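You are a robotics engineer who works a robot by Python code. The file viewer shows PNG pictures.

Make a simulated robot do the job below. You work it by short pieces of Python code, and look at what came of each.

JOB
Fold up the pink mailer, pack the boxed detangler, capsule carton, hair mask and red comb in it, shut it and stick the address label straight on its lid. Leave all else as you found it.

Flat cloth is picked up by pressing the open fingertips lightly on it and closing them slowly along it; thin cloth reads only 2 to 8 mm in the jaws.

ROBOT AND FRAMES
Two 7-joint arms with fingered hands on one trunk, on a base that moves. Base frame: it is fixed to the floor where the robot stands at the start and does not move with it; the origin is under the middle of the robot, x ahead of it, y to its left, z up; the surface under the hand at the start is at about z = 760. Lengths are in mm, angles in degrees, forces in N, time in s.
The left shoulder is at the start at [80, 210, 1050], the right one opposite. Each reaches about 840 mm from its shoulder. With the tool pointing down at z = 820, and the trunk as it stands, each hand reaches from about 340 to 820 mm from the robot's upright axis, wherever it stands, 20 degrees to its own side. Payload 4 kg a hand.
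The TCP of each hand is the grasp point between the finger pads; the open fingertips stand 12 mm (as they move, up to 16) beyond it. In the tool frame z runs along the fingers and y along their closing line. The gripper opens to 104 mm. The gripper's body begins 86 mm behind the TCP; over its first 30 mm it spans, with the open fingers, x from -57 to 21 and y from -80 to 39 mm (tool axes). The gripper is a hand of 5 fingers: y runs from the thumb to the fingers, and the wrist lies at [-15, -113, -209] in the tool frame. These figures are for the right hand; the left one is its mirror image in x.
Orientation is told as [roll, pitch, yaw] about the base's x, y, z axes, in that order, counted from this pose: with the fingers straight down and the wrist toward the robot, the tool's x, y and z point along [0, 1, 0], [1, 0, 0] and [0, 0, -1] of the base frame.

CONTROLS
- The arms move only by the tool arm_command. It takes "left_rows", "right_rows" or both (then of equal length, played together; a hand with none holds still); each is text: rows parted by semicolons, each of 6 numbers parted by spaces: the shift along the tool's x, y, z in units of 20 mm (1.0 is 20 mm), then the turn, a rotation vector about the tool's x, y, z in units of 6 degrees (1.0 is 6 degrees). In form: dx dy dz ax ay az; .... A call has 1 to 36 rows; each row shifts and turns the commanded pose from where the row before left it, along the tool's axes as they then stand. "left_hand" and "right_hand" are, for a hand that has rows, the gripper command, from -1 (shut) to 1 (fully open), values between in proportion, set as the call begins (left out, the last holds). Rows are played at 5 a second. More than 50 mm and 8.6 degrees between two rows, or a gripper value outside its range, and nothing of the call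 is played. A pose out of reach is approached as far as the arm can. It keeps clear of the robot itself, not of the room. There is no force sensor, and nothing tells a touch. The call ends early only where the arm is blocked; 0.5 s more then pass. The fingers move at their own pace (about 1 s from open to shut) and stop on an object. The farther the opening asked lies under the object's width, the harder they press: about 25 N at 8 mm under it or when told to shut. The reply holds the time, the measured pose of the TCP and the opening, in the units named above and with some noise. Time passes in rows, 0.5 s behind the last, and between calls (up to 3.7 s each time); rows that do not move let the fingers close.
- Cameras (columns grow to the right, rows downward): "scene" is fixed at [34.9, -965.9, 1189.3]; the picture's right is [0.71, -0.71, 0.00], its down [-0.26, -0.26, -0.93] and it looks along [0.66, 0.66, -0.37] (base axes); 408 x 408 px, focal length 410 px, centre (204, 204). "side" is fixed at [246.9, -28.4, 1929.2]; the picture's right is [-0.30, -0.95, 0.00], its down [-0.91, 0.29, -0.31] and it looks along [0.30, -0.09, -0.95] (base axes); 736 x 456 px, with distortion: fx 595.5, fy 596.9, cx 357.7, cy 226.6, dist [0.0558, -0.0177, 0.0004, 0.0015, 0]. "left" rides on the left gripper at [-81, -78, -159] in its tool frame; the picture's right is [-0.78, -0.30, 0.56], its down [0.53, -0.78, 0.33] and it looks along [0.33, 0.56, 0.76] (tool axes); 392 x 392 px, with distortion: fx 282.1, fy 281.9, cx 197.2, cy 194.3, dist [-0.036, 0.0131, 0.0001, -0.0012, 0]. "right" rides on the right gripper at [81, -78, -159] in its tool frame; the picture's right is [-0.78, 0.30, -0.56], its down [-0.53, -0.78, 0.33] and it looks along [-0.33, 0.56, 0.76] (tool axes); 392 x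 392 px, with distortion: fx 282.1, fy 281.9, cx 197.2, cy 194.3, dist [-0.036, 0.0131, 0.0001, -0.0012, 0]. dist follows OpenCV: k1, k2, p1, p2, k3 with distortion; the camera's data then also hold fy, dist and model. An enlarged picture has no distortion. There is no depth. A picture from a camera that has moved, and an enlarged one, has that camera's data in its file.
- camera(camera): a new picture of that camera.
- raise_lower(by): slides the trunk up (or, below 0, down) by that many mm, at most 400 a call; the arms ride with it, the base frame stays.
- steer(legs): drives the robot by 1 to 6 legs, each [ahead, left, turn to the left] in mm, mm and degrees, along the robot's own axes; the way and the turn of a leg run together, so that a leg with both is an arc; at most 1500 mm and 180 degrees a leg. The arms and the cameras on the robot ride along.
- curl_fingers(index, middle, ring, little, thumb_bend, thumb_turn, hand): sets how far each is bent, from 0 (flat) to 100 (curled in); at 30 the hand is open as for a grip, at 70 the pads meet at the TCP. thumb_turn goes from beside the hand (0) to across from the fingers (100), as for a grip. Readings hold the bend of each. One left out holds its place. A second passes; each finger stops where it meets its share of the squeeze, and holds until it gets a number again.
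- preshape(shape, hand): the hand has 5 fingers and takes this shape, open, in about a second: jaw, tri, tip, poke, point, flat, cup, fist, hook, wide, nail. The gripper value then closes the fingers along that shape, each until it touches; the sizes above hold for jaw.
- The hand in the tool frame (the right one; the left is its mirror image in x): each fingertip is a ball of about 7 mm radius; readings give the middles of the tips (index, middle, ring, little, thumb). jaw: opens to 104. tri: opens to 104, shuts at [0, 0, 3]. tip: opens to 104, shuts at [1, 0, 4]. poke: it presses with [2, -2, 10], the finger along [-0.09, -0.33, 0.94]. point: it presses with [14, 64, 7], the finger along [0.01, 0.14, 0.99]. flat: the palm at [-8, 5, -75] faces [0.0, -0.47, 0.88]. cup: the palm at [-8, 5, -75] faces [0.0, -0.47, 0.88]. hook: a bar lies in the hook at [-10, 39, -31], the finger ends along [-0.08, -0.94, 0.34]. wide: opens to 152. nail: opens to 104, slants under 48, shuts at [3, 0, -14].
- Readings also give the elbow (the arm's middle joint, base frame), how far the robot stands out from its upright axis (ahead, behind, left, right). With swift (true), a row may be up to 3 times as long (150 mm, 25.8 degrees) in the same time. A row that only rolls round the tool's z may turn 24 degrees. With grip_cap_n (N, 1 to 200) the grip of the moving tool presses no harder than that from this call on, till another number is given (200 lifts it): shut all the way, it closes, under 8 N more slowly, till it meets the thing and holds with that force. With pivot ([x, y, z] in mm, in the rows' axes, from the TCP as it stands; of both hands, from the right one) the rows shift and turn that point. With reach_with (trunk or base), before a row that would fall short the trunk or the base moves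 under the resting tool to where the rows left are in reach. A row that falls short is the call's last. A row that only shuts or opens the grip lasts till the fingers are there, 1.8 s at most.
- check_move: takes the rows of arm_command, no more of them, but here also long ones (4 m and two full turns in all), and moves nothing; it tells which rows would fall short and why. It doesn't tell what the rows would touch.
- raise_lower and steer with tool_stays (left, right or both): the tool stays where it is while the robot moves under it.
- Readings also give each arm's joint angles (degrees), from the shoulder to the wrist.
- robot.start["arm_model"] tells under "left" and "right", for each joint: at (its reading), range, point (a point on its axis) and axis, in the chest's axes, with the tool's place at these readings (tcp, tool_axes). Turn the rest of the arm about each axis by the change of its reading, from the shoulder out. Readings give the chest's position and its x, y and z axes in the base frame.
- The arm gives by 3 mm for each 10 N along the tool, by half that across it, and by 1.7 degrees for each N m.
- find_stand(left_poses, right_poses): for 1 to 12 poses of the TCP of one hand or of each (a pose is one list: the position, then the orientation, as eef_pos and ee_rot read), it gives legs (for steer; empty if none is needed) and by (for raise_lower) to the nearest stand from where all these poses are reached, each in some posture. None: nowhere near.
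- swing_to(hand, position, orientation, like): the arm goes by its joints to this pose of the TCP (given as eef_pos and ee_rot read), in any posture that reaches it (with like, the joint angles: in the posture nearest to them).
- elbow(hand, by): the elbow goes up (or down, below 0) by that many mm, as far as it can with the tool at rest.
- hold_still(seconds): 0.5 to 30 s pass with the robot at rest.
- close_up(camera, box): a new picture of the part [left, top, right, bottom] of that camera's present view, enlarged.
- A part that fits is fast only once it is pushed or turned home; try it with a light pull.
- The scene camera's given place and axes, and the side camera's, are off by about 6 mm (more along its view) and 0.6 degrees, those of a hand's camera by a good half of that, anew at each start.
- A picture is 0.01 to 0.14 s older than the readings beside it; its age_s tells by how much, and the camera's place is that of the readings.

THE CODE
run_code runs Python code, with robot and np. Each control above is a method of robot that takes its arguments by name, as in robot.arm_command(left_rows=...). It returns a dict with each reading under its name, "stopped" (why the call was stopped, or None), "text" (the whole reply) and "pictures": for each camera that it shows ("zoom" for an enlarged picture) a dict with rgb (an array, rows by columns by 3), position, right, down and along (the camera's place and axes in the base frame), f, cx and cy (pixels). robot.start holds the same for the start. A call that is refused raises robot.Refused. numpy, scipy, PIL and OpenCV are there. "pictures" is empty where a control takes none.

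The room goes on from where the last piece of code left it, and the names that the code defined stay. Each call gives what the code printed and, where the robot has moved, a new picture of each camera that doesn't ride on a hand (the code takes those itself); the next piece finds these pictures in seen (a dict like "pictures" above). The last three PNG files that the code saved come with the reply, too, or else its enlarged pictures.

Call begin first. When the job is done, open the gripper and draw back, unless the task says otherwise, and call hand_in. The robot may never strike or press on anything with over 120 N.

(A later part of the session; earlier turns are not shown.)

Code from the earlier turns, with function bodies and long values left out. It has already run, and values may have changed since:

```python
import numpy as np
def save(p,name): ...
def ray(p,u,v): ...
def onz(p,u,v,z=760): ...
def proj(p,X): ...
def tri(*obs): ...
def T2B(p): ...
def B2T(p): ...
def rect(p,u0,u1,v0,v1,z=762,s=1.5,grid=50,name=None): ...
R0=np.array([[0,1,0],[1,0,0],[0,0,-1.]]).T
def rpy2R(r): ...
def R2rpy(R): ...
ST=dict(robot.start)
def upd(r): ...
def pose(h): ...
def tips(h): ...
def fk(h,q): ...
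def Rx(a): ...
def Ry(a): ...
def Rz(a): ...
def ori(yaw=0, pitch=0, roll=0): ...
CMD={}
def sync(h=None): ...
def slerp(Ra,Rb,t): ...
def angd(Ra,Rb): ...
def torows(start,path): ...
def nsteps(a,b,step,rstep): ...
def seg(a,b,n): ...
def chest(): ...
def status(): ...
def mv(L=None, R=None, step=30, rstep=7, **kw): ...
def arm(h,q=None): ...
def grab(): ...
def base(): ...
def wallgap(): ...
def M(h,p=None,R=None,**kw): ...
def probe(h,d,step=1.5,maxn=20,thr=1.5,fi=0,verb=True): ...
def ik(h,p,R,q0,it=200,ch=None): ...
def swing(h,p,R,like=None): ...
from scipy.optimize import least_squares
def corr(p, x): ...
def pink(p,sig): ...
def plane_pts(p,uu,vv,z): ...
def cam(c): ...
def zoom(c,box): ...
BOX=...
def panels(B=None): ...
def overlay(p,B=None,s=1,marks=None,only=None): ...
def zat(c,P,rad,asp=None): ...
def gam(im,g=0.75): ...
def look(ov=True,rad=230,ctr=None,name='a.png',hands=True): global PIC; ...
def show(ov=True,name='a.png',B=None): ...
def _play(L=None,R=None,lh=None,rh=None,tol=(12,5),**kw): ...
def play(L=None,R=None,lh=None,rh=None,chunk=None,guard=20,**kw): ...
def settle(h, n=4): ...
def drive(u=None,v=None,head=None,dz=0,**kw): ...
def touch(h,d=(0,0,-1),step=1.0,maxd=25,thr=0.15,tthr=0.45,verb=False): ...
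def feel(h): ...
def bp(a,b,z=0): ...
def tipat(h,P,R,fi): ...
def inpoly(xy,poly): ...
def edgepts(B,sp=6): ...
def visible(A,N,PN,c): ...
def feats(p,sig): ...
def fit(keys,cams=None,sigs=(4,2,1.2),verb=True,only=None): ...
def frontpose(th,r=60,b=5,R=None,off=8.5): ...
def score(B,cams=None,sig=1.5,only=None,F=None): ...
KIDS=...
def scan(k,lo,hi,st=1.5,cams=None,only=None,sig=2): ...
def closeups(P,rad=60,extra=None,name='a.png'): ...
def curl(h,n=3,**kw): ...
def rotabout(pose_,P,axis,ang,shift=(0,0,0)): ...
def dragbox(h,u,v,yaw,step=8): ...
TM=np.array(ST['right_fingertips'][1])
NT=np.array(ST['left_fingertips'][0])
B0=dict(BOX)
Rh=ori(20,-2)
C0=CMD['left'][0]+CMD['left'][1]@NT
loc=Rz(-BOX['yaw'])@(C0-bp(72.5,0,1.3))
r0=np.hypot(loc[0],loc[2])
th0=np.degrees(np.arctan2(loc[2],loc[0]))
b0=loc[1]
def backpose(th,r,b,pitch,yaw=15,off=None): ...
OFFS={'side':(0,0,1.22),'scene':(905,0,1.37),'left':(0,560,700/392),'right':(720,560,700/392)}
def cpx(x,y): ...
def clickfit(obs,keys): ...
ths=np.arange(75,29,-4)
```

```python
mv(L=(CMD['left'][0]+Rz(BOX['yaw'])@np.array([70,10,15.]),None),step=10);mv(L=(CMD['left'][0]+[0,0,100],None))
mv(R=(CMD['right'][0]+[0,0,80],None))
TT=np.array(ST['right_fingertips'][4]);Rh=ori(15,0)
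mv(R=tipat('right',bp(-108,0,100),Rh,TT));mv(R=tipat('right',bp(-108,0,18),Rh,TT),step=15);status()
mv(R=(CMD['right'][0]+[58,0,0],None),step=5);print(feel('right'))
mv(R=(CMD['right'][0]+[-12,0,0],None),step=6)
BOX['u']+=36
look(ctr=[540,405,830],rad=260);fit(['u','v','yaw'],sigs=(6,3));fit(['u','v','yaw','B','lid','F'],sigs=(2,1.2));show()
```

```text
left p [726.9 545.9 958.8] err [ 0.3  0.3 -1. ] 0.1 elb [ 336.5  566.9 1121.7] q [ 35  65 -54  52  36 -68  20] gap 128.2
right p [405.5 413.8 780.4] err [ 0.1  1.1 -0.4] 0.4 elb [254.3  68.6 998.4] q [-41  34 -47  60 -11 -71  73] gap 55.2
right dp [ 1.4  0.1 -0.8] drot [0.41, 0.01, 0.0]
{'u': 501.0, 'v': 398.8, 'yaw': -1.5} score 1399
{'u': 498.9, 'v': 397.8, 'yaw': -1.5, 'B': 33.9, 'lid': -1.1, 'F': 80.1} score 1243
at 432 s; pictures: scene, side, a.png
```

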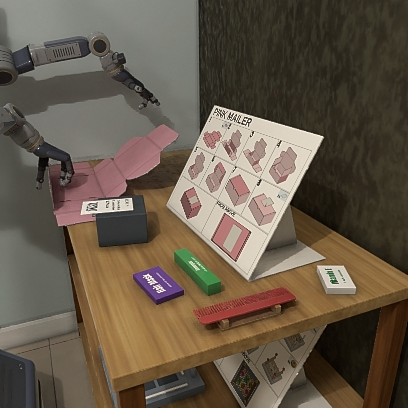

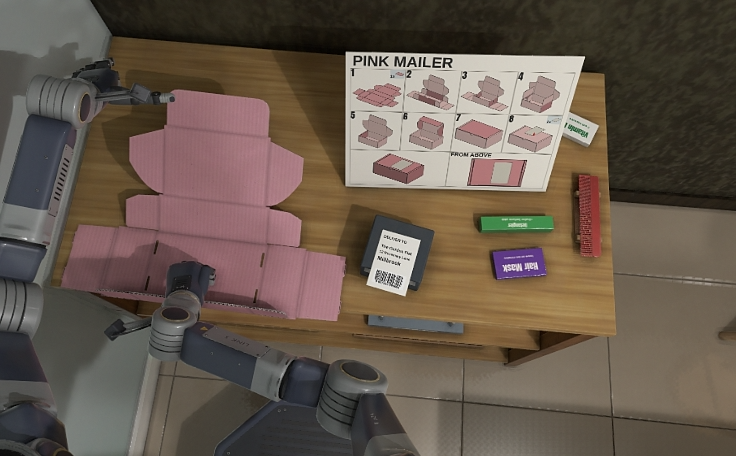

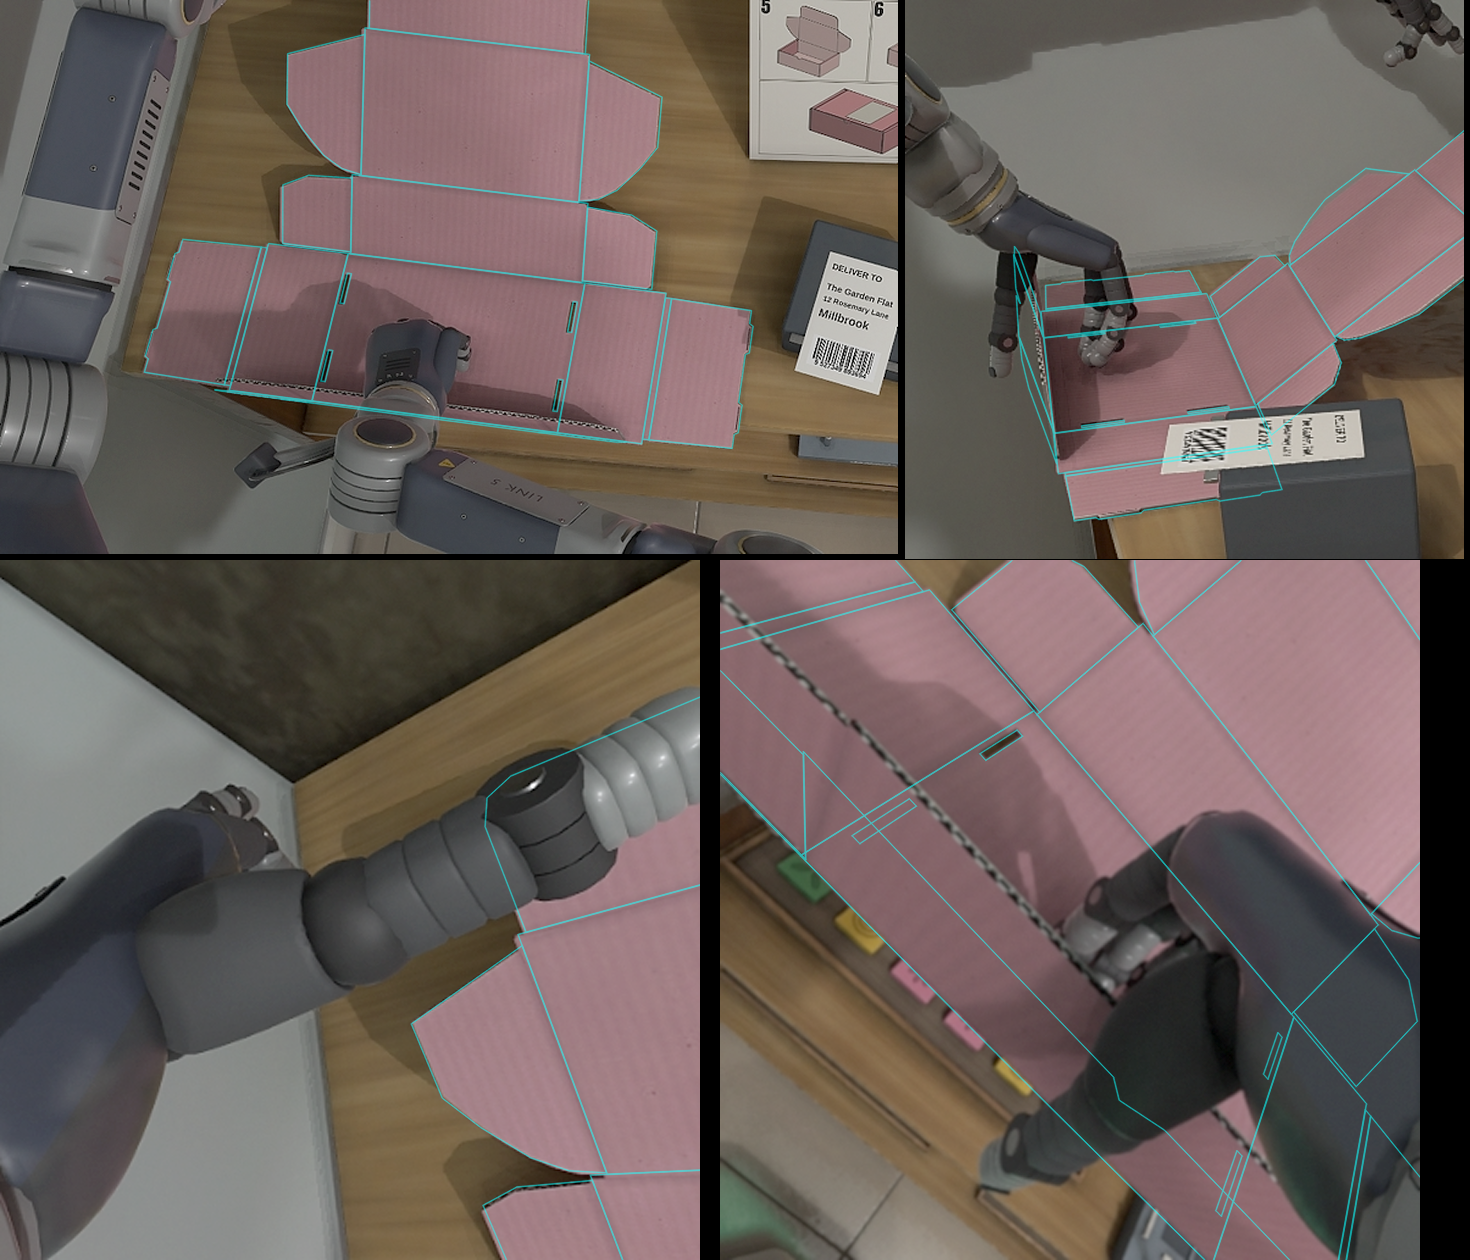

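```python
BOX['F']=90
mv(R=(CMD['right'][0]+[0,0,100],None))
upd(robot.preshape(shape='jaw',hand='right'))
mv(R=(bp(6,-232,140),ori(20,0)),rh=0.5)
drive(75,160,dz=60)
curl('left',n=5,thumb_bend=30,thumb_turn=100)
mv(R=(bp(6,-232,140),ori(20,0)));mv(R=(bp(6,-232,30),None));print(settle('right'));mv(R=(bp(6,-232,9.5),None),step=5);print(feel('right'),tips('right')-bp(0,0,0))
NT=np.array(ST['left_fingertips'][0])
mv(L=backpose(42,275,136,0,yaw=-8));status()
mv(L=backpose(25,235,136,0,yaw=-8),step=15);status();print(tips('left')-bp(0,0,0))
look(ctr=[560,405,850],rad=270);fit(['u','v','yaw','B','lid'],sigs=(2,1.2));show()
```

```text
base (array([ 71.6, 159.5,   0. ]), -0.3000000000000007) chest z 1314.4 wallgap 114
left [63.0, 0.0, 0.0, 0.0, 31.0, 99.0] [[-1.0, 28.0, -15.0], [11.0, 105.7, -20.3], [32.7, 97.1, -24.5], [53.1, 76.0, -35.9], [0.0, -59.2, 1.6]]
[ 0.8  1.5 -0.2]
right dp [1.3 0.3 3.8] drot [0.21, -0.56, 0.1] [[  40.9 -210.4   10.3]
 [  47.3 -226.1   10.4]
 [  55.  -241.1   13.8]
 [  57.8 -256.2   27.5]
 [ -42.8 -248.5    9.9]]
left p [749.  531.2 928.7] err [-2.6 -0.2 -1.9] 0.4 elb [ 338.8  533.1 1143.1] q [ 38  58 -50  40  54 -51 -21] gap 73.6
right p [500.7 165.9 773.8] err [1.8 0.2 4. ] 0.6 elb [ 157.5  -65.3 1012.5] q [  7   4 -44  78 -11 -45  23] gap 77.0
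left p [757.2 531.7 846.9] err [-3.1  0.5  1. ] 0.2 elb [ 365.3  497.2 1141.8] q [ 28  58 -44  17  62 -38 -38] gap 73.6
right p [500.6 165.8 773.8] err [1.7 0.1 4. ] 0.6 elb [ 157.5  -65.3 1012.5] q [  7   4 -44  78 -11 -45  23] gap 77.1
[[285.8 129.  101.7]
 [364.4 130.  107. ]
 [358.9 152.7 111.2]
 [340.9 175.9 122.4]
 [199.6 142.2  84.9]]
{'u': 499.1, 'v': 398.5, 'yaw': -1.5, 'B': 30.4, 'lid': -0.3} score 1058
at 455 s; pictures: scene, side, a.png
```

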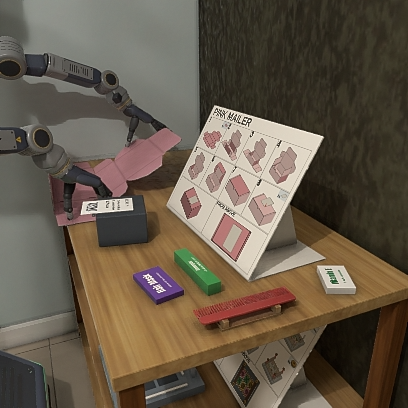

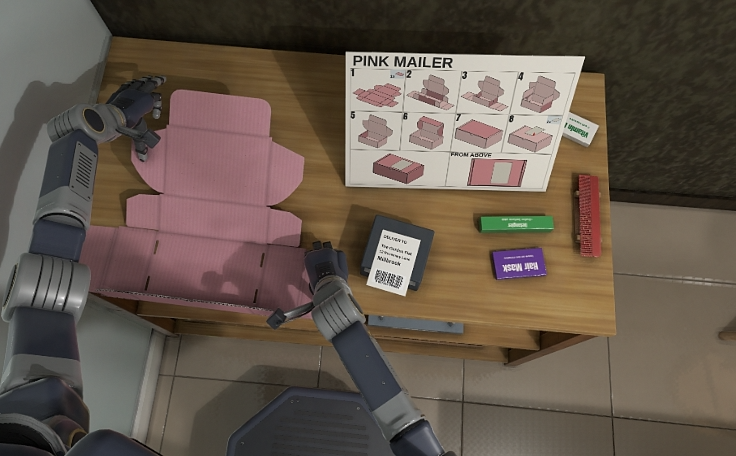

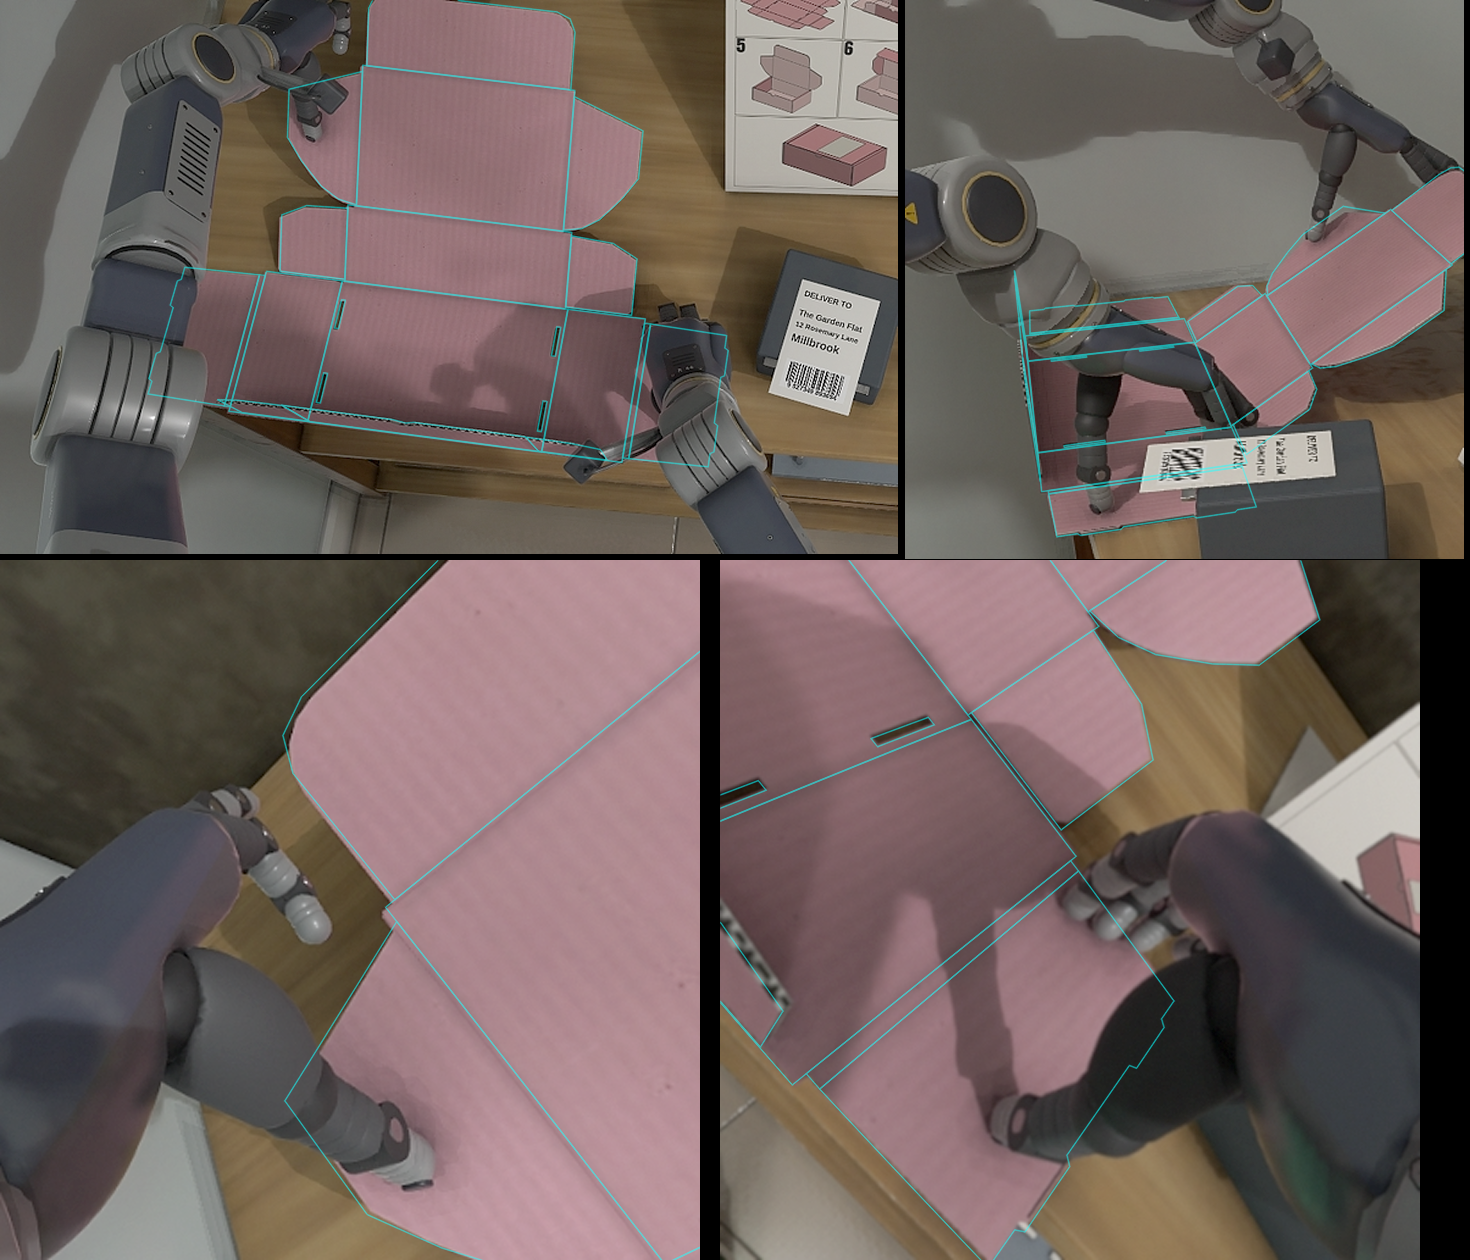

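```python
play(L=[backpose(t,r,137,0,yaw=-8) for t,r in zip(np.linspace(25,26.5,7),np.linspace(228,184,7))])
play(L=[backpose(t,184-(t-27)*0.05,137,0,yaw=-8) for t in np.arange(28,110,3)]);print(feel('left'),feel('right'),ST['left_fingertips'][0]);status();print(wallgap())
BOX.update(B=101,lid=13,lidL=9)
look(ctr=[520,405,880],rad=260);show()
```

```text
left dp [-1.1 -0.7  0.1] drot [-0.01, -0.1, 0.1] right dp [1.4 0.5 4.3] drot [0.21, -0.56, 0.3] [-0.6, 28.7, -14.0]
left p [488.  539.3 916.8] err [-1.1 -0.7  0.1] 0.1 elb [ 131.2  428.5 1020.4] q [ 95  14 -62 100  36 -77 -38] gap 74.1
right p [500.3 166.2 774.1] err [1.4 0.5 4.3] 0.7 elb [ 154.6  -67.2 1012.9] q [  7   4 -44  78 -11 -45  22] gap 76.2
77.65157415935164
at 471 s; pictures: scene, side, a.png
```

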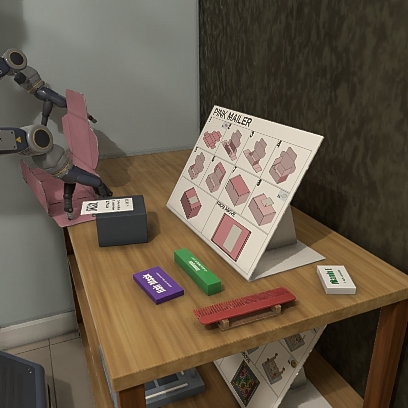

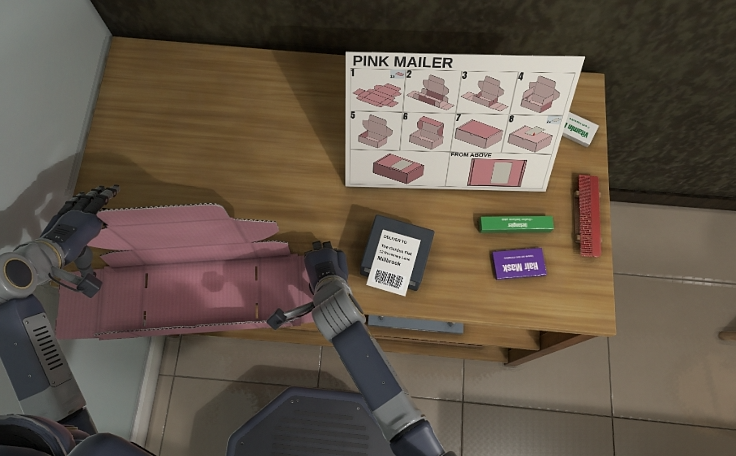

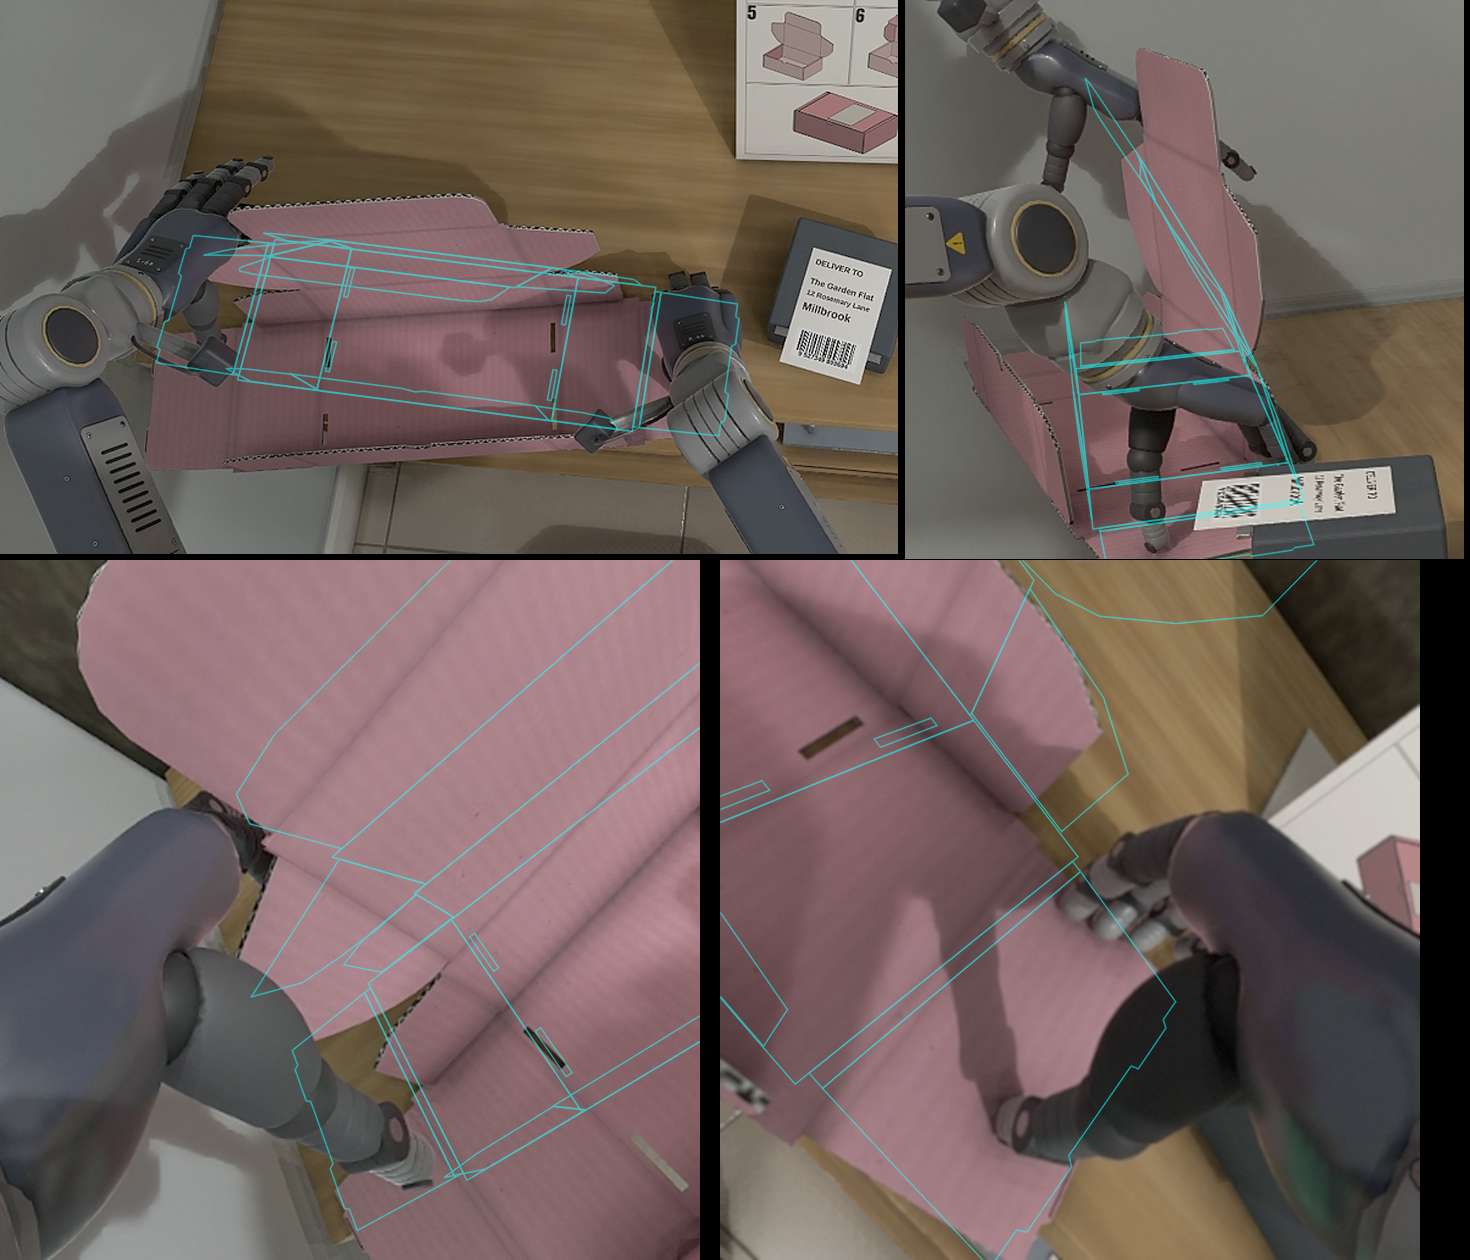

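```python
BOX.update(u=455,v=400,yaw=9.5,B=85,lid=12,lidL=9)
clickfit([((553,337),'base',(38,-109.7)),((325,428),'base',(-38,109.7)),((831,738),'base',(38,-109.7)),((545,1047),'base',(38,109.7)),((660,1163),'base',(-38,109.7)),((592,231),'lidR',5),((599,249),'lidR',4),((501,224),'lid',1),((265,843),'lid',2)],['u','v','yaw','B','lid'])
fit(['u','v','yaw','B','lid','lidL'],sigs=(2,1.2));show()
```

```text
{'u': 448.8, 'v': 398.1, 'yaw': 9.7, 'B': 85.9, 'lid': 2.2} [0, 0, 0, 1, 0, 0, -1, 1, -1, 0, 1, 0, 0, 0, 2, -1, 1, 1]
{'u': 449.8, 'v': 397.7, 'yaw': 9.7, 'B': 86.4, 'lid': 2.4, 'lidL': 3.0} score 1207
at 471 s; pictures: a.png
```

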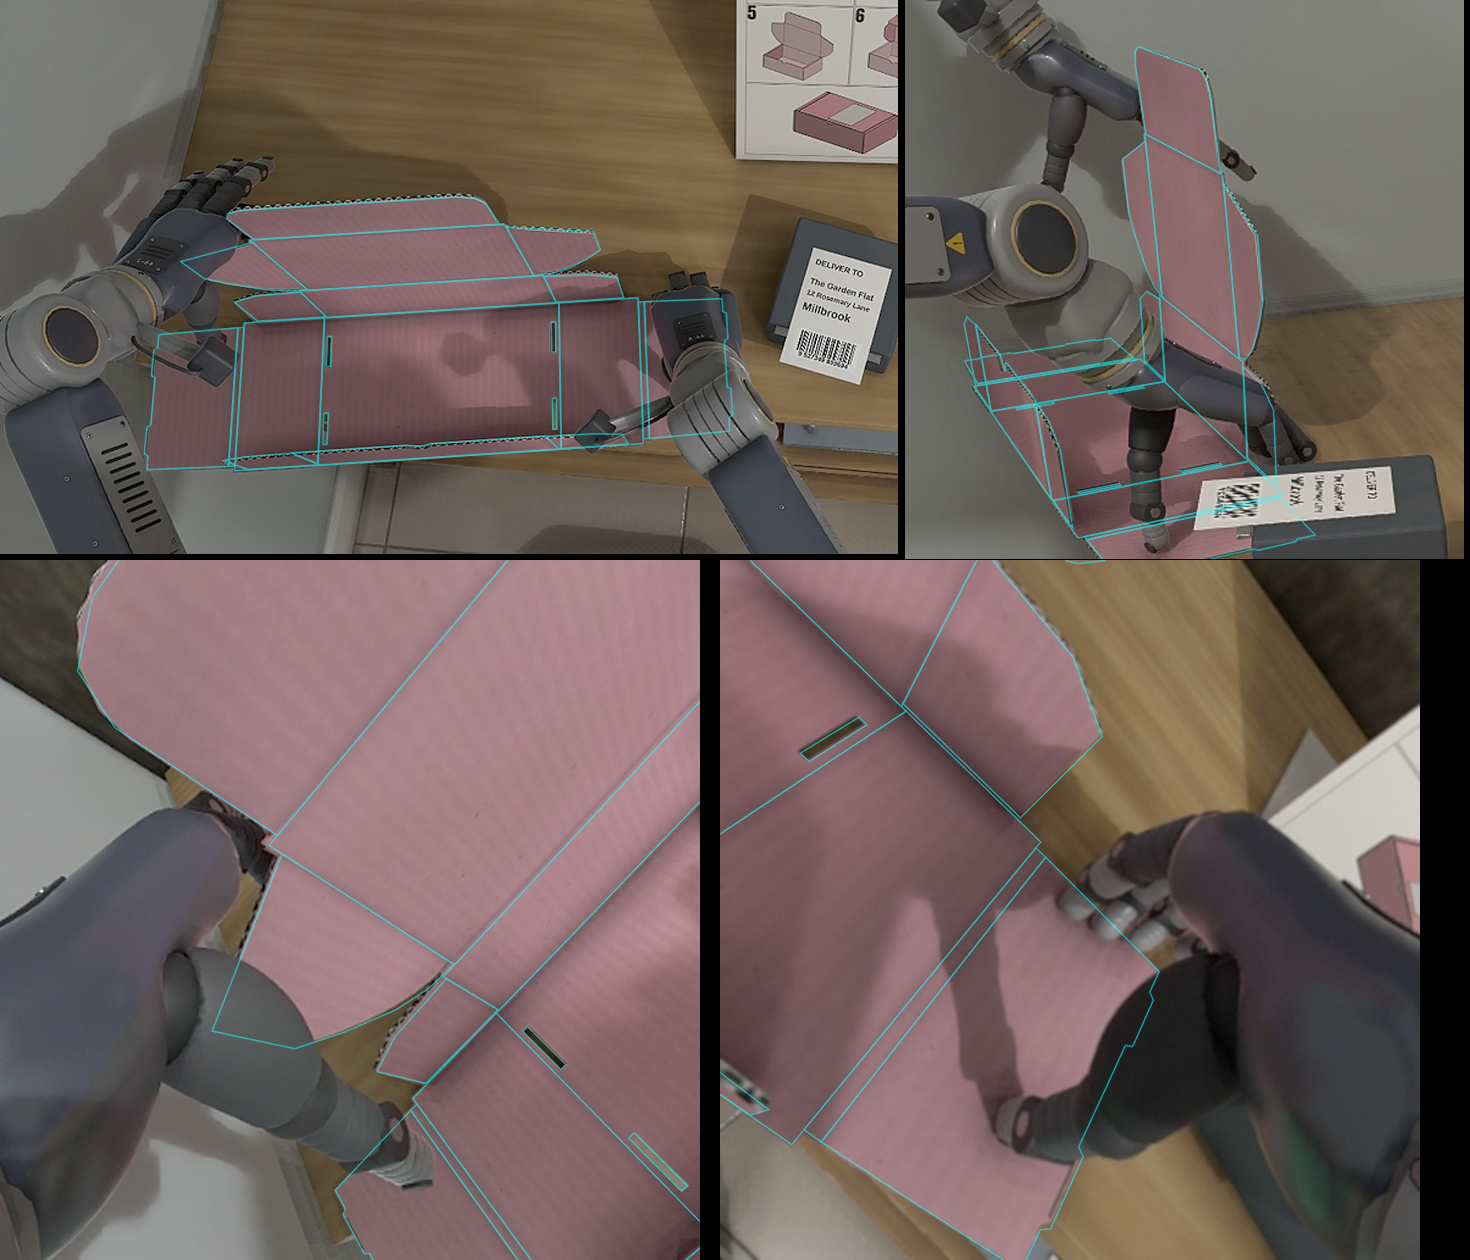

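```python
C0=CMD['left'][0]+CMD['left'][1]@NT;loc=Rz(-BOX['yaw'])@(C0-bp(72.5,0,1.3));print(loc)
r0=np.hypot(loc[0],loc[2]);th0=np.degrees(np.arctan2(loc[2],loc[0]));b0=loc[1];print(r0,th0)
play(L=[backpose(t,r0+(th0-t)*0.3,b0,0,yaw=-8) for t in np.arange(th0-4,50,-4)])
mv(L=(CMD['left'][0]+[25,0,35],None),step=15);mv(L=(CMD['left'][0]+[0,0,70],None))
BOX.update(B=62,lid=0,lidL=0)
look(ctr=[520,405,860],rad=260);scan('B',48,78);fit(['u','v','yaw','B','lid'],sigs=(2,1.2));show();status()
```

```text
[ 16.5 124.1 170.1]
170.9019288880169 84.44314293246825
B [(51.0, 639)]
{'u': 449.3, 'v': 397.8, 'yaw': 9.7, 'B': 51.0, 'lid': -0.1} score 1222
left p [604.2 557.1 995.2] err [-2.   1.4  0.5] 0.3 elb [ 215.5  554.  1086. ] q [ 67  43 -52  84  46 -74 -17] gap 73.7
right p [500.4 166.2 774.1] err [1.5 0.5 4.3] 0.6 elb [ 154.6  -67.2 1012.9] q [  7   4 -44  78 -11 -45  23] gap 76.2
at 477 s; pictures: scene, side, a.png
```

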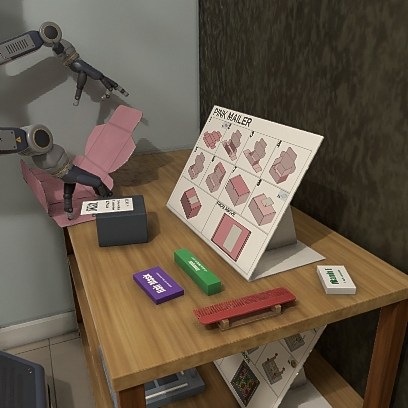

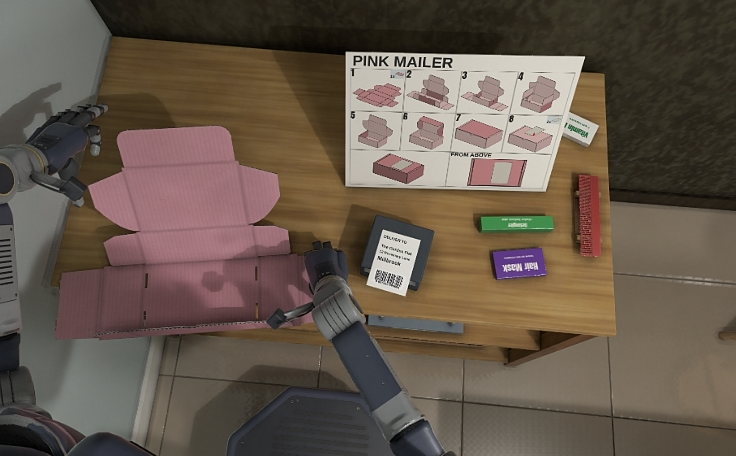

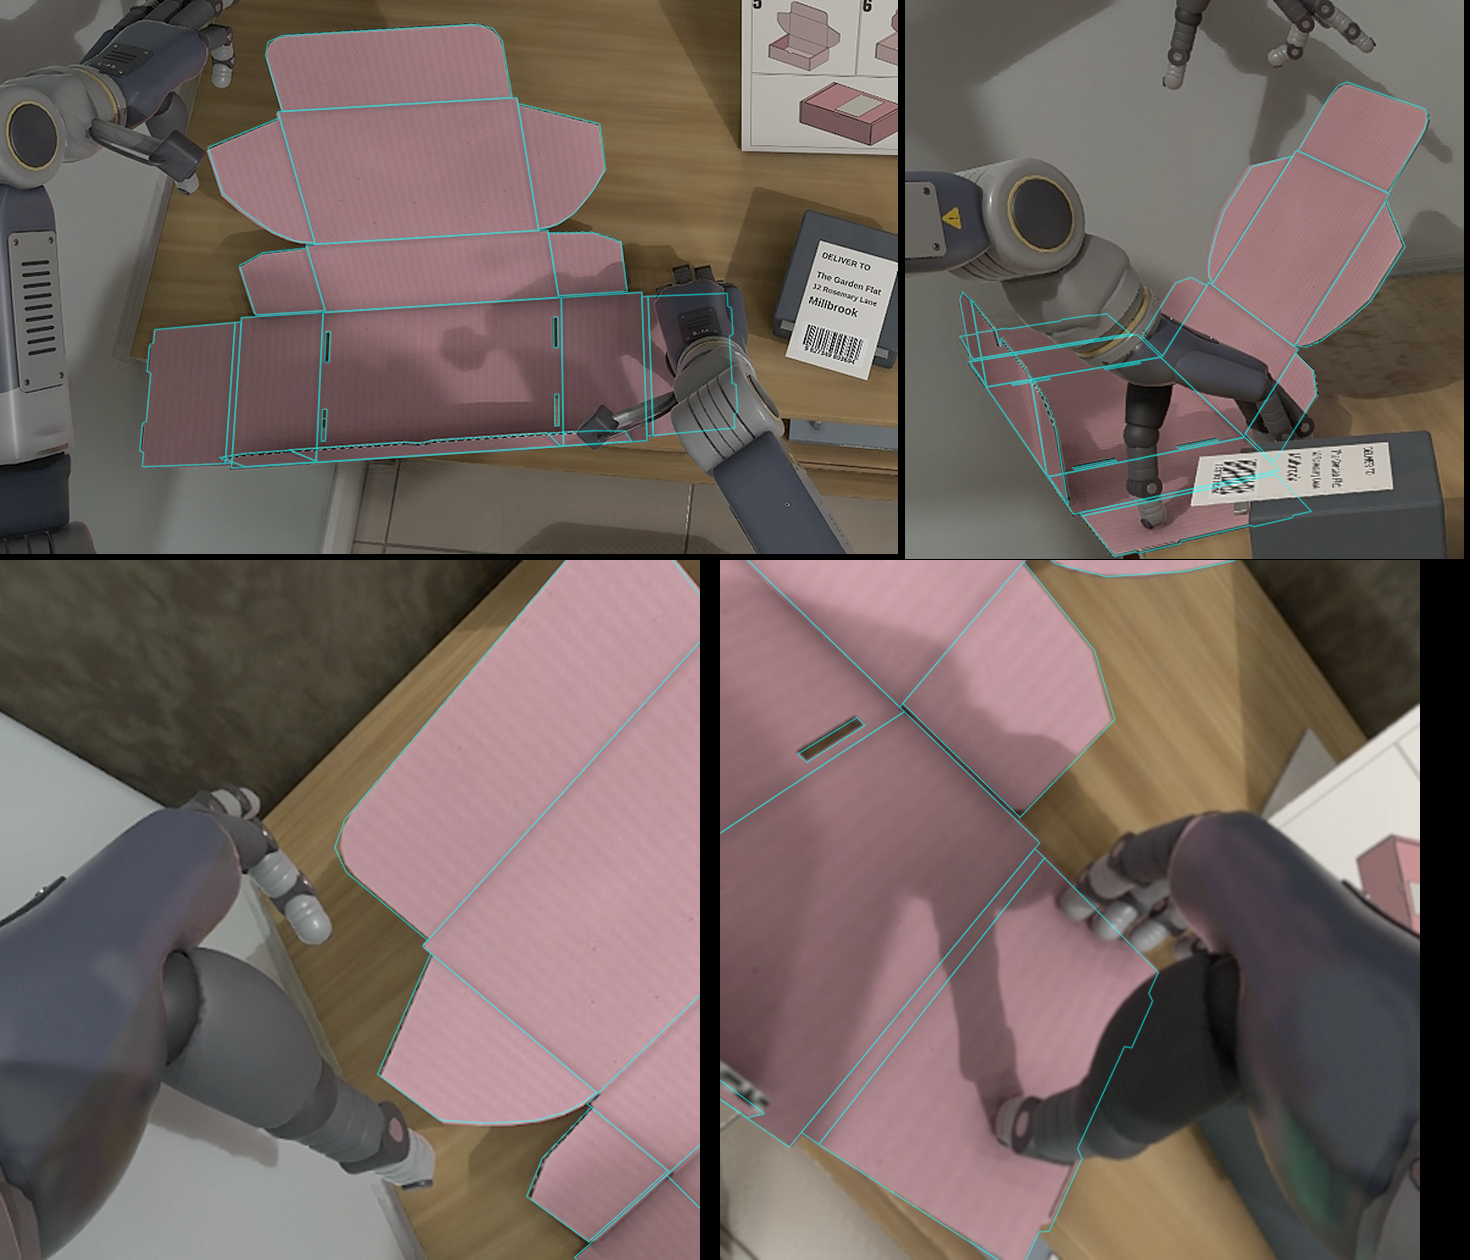

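```python
mv(R=(CMD['right'][0]+[0,0,15],None),step=5);mv(R=(CMD['right'][0]+[0,0,105],None))
mv(L=(CMD['left'][0]+[40,0,30],None))
curl('right',n=2,index=70,middle=70,ring=70,little=70,thumb_bend=30,thumb_turn=100)
TT=np.array(ST['right_fingertips'][4]);Rh=ori(25,0)
mv(R=tipat('right',bp(-102,55,125),Rh,TT));mv(R=tipat('right',bp(-102,55,19),Rh,TT),step=15);status()
mv(R=(CMD['right'][0]+[65,0,0],None),step=6)
BOX['u']+=36;BOX['yaw']-=5
look(ctr=[540,405,840],rad=260);fit(['u','v','yaw'],sigs=(8,5,3));fit(['u','v','yaw','B'],sigs=(2,1.2));show()
```

```text
right [70.0, 70.0, 70.0, 69.0, 34.0, 98.0] [[6.3, 7.3, 4.1], [-11.2, 7.3, 3.9], [-28.3, 7.3, -0.2], [-42.5, 10.5, -10.9], [0.1, -60.2, 0.6]]
left p [ 645.9  557.2 1024.9] err [-0.3  1.5  0.2] 0.2 elb [ 260.9  566.2 1113.3] q [ 59  51 -49  77  48 -75 -14] gap 73.8
right p [395.  460.9 780. ] err [0.9 0.7 0.1] 0.6 elb [ 269.2  116.2 1092.7] q [-60  45 -48  28  -6 -52  79] gap 51.8
{'u': 512.4, 'v': 392.4, 'yaw': 0.9} score 1535
{'u': 511.3, 'v': 391.9, 'yaw': 0.6, 'B': 49.7} score 1327
at 492 s; pictures: scene, side, a.png
```

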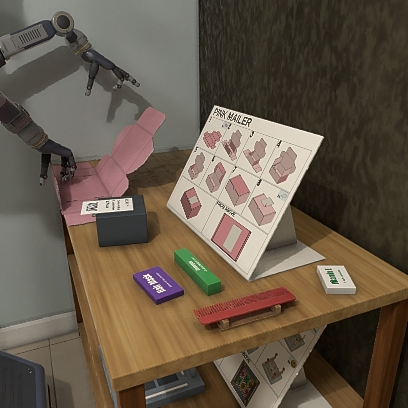

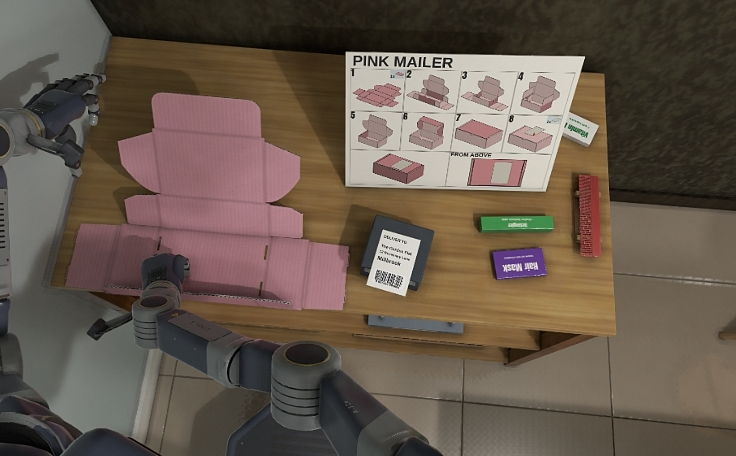

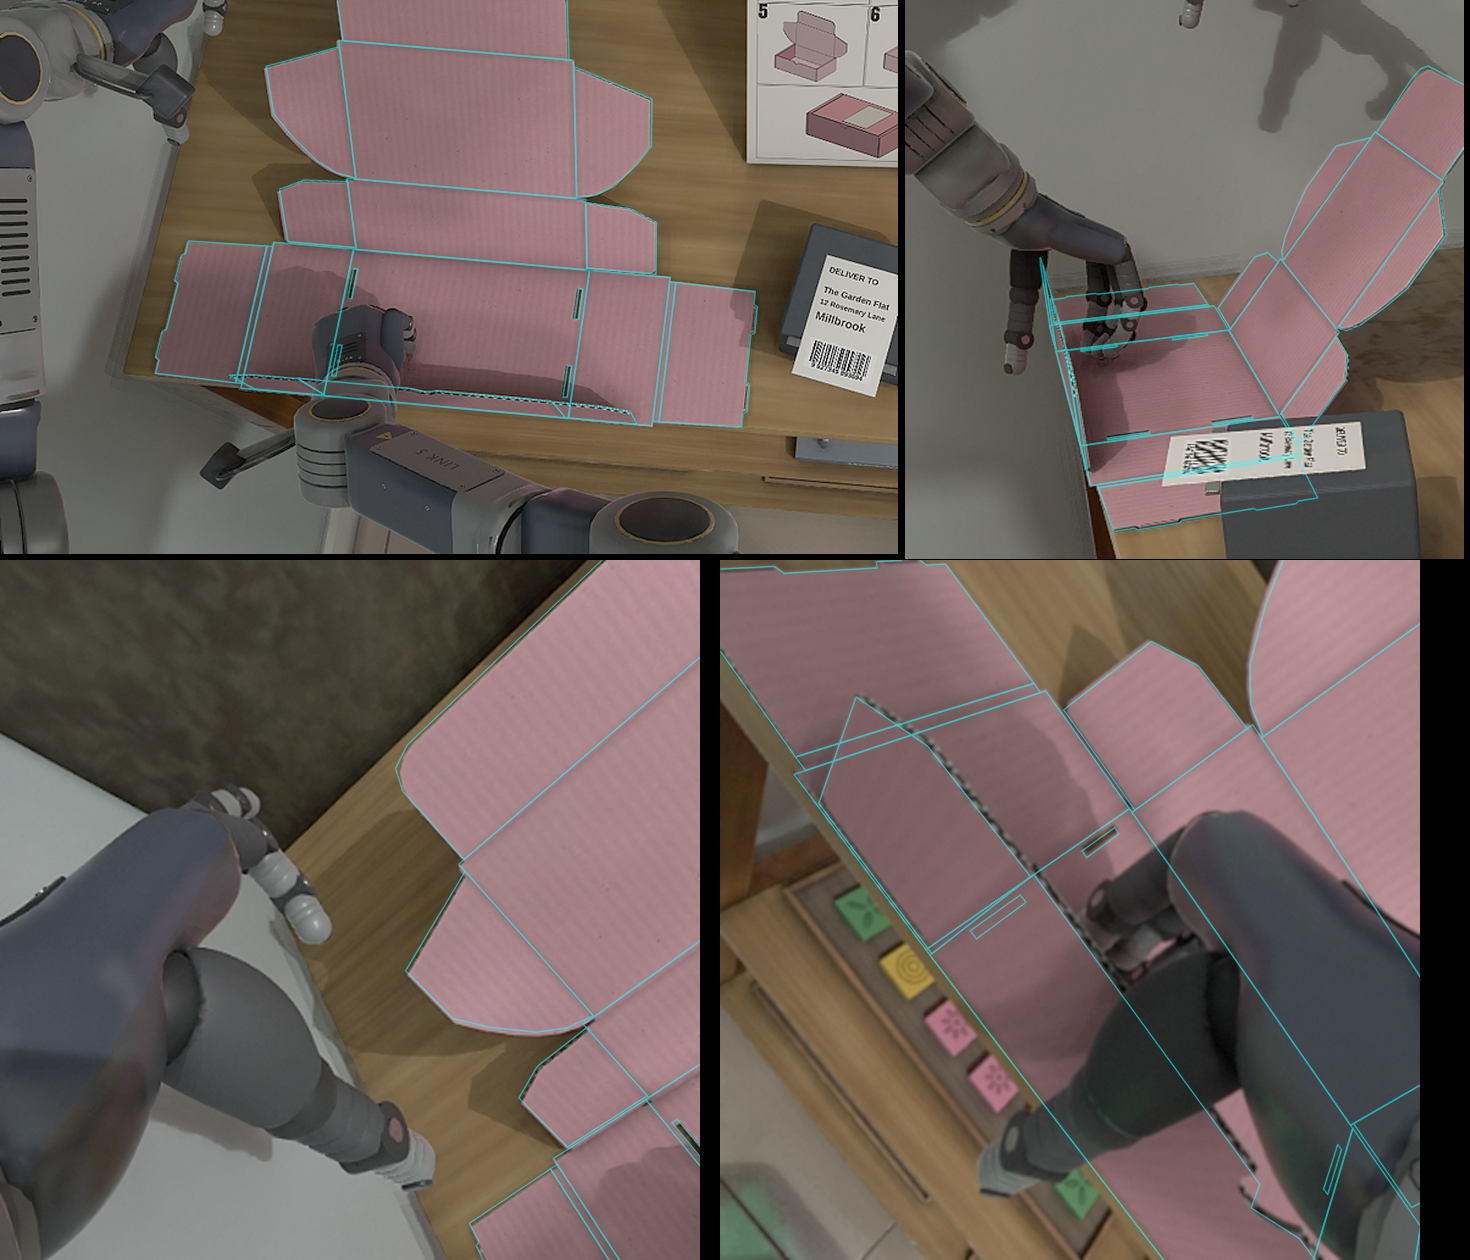

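```python
mv(R=(CMD['right'][0]+[-8,0,0],None));mv(R=(CMD['right'][0]+[0,0,100],None))
upd(robot.preshape(shape='jaw',hand='right'))
mv(R=(bp(0,-234,130),ori(30,0)),rh=1.0);mv(R=(bp(0,-234,30),None));print(settle('right'));mv(R=(bp(0,-234,4.5),None),step=5);print(feel('right'),tips('right')-bp(0,0,0))
mv(L=backpose(58,290,137,0,yaw=-8))
mv(L=backpose(44,250,137,0,yaw=-8),step=15)
play(L=[backpose(t,r,137,0,yaw=-8) for t,r in zip(np.linspace(43,42,5),np.linspace(238,184,5))])
play(L=[backpose(t,184-(t-27)*0.05,137,0,yaw=-8) for t in np.arange(46,111,4)],guard=-40);print(feel('left'),feel('right'),ST['left_fingertips'][0]);status();print(wallgap())
BOX.update(B=103,lid=12,lidL=9)
look(ctr=[520,405,880],rad=260);show()
```

```text
[ 0.1  0.5 -1.2]
right dp [ 1.8 -0.5  7. ] drot [0.43, -1.37, 0.1] [[  51.7 -201.3    9.5]
 [  59.7 -215.8   10.3]
 [  69.7 -229.9   13.4]
 [  75.  -243.9   32.1]
 [ -49.  -264.8    8.4]]
left dp [-1.3  1.2 -0.3] drot [-0.14, -0.28, -0.1] right dp [4.4 1.  8.9] drot [0.39, -1.28, 0.6] [-0.5, 28.8, -13.2]
left p [491.9 535.1 915.3] err [-1.3  1.2 -0.3] 0.3 elb [ 136.6  424.2 1017.7] q [ 91  13 -57 100  34 -78 -38] gap 74.2
right p [518.1 158.9 773.7] err [4.4 1.  8.9] 1.5 elb [ 166.5  -69.4 1014.3] q [ 12   6 -45  75   3 -41   2] gap 93.3
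82.05427970141136
at 516 s; pictures: scene, side, a.png
```

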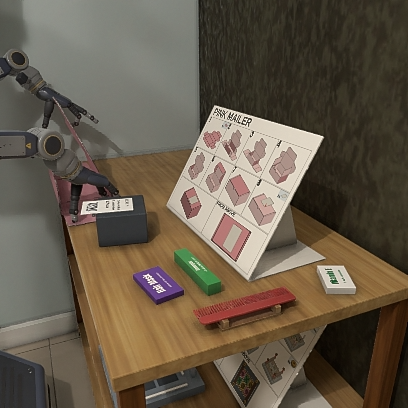

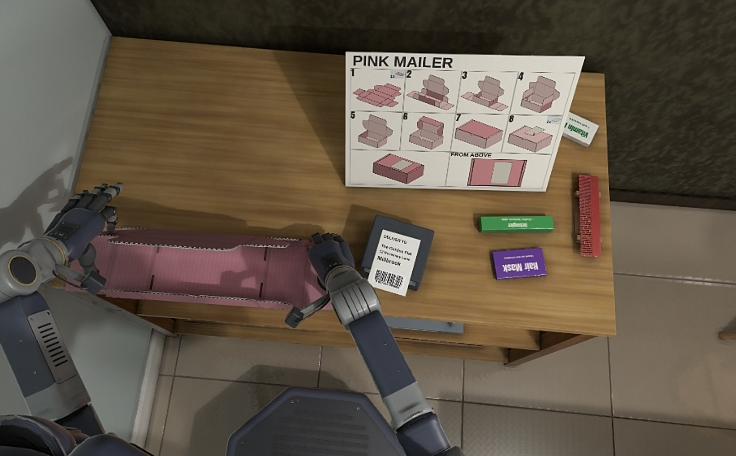

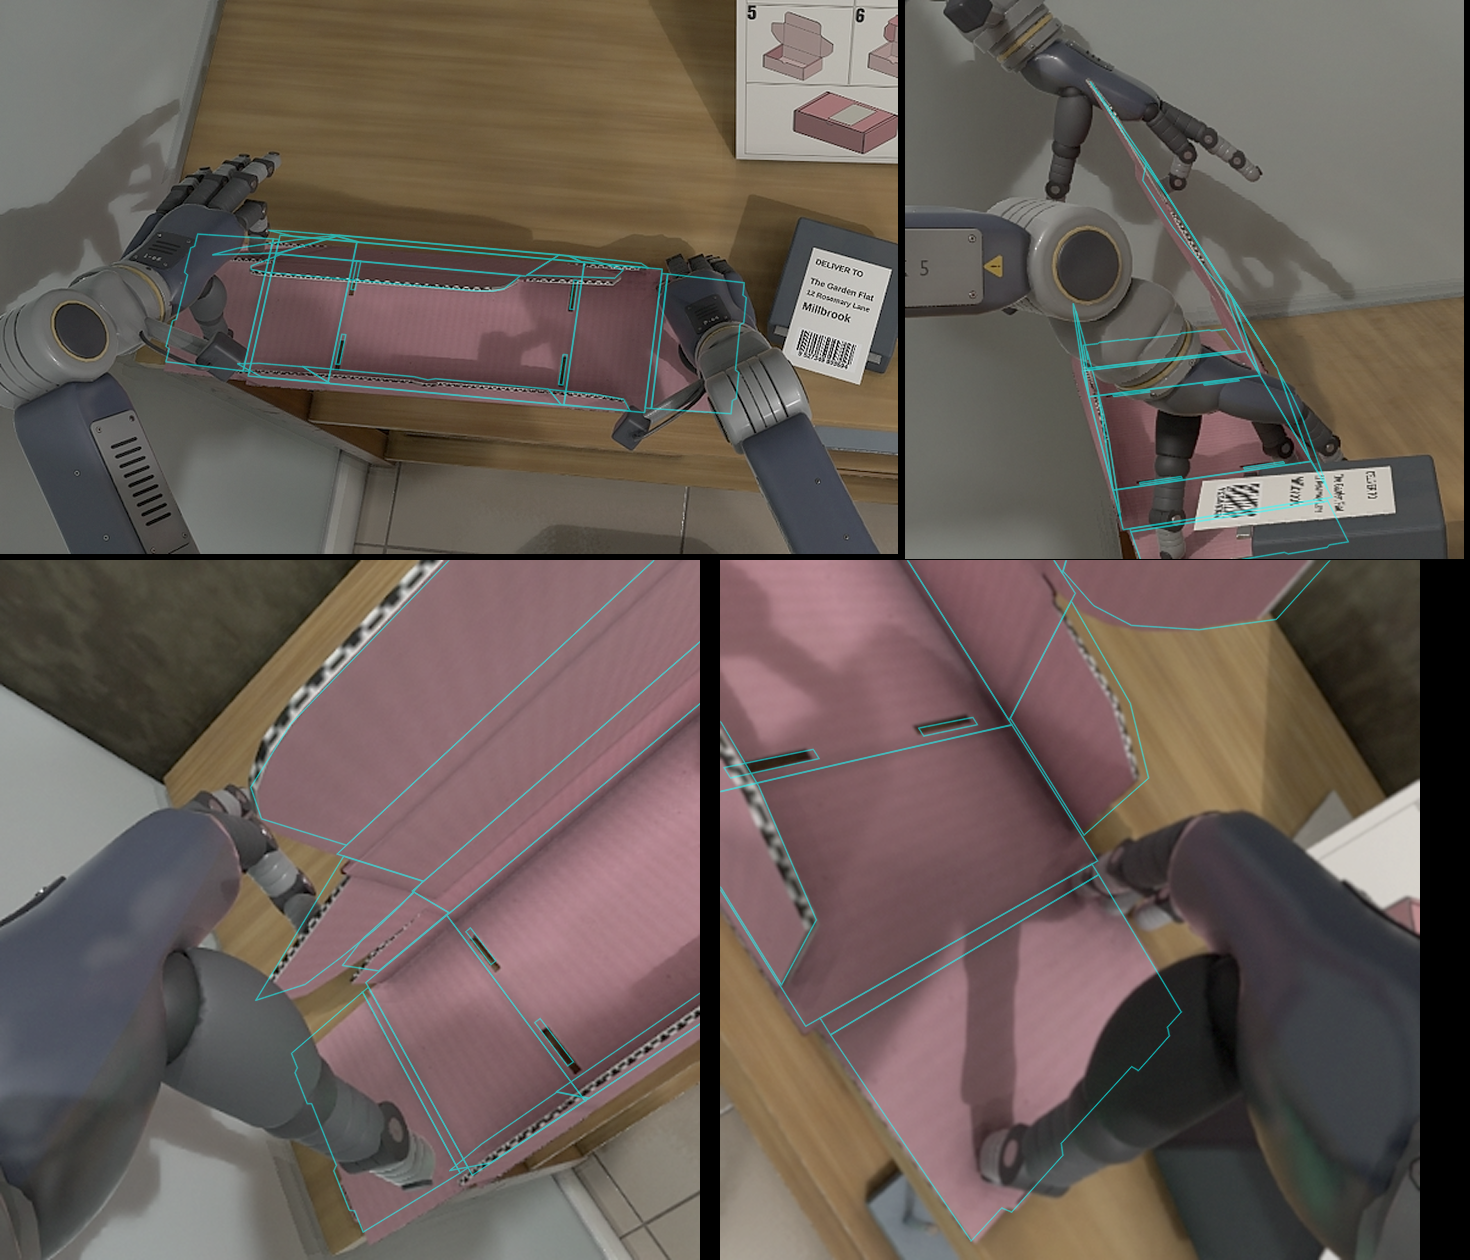

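```python
BOX['u']-=2;BOX['yaw']+=0.6
play(L=[backpose(t,180,137,0,yaw=-8) for t in np.arange(114,139,4)],guard=-40);print(feel('left'),feel('right'),ST['left_fingertips'][0]);status();print(wallgap())
BOX.update(B=132,lid=10,lidL=9)
look(ctr=[500,405,850],rad=240);fit(['u','v','yaw','B','lid'],sigs=(3,1.5));show()
```

```text
left dp [-2.6  0.8  0.9] drot [-0.14, -0.28, 0.1] right dp [4.5 0.7 8.9] drot [0.39, -1.28, 0.5] [-1.2, 28.7, -13.5]
left p [415.  533.2 867.9] err [-2.6  0.8  0.9] 0.3 elb [ 146.4  313.3 1015.6] q [ 94  -7 -38 103  30 -82 -66] gap 74.2
right p [518.2 158.6 773.7] err [4.5 0.7 8.9] 1.4 elb [ 166.5  -69.4 1014.3] q [ 12   6 -45  75   3 -41   2] gap 93.4
84.06046200531136
{'u': 506.3, 'v': 393.5, 'yaw': 1.6, 'B': 134.1, 'lid': 9.8} score 1014
at 521 s; pictures: scene, side, a.png
```

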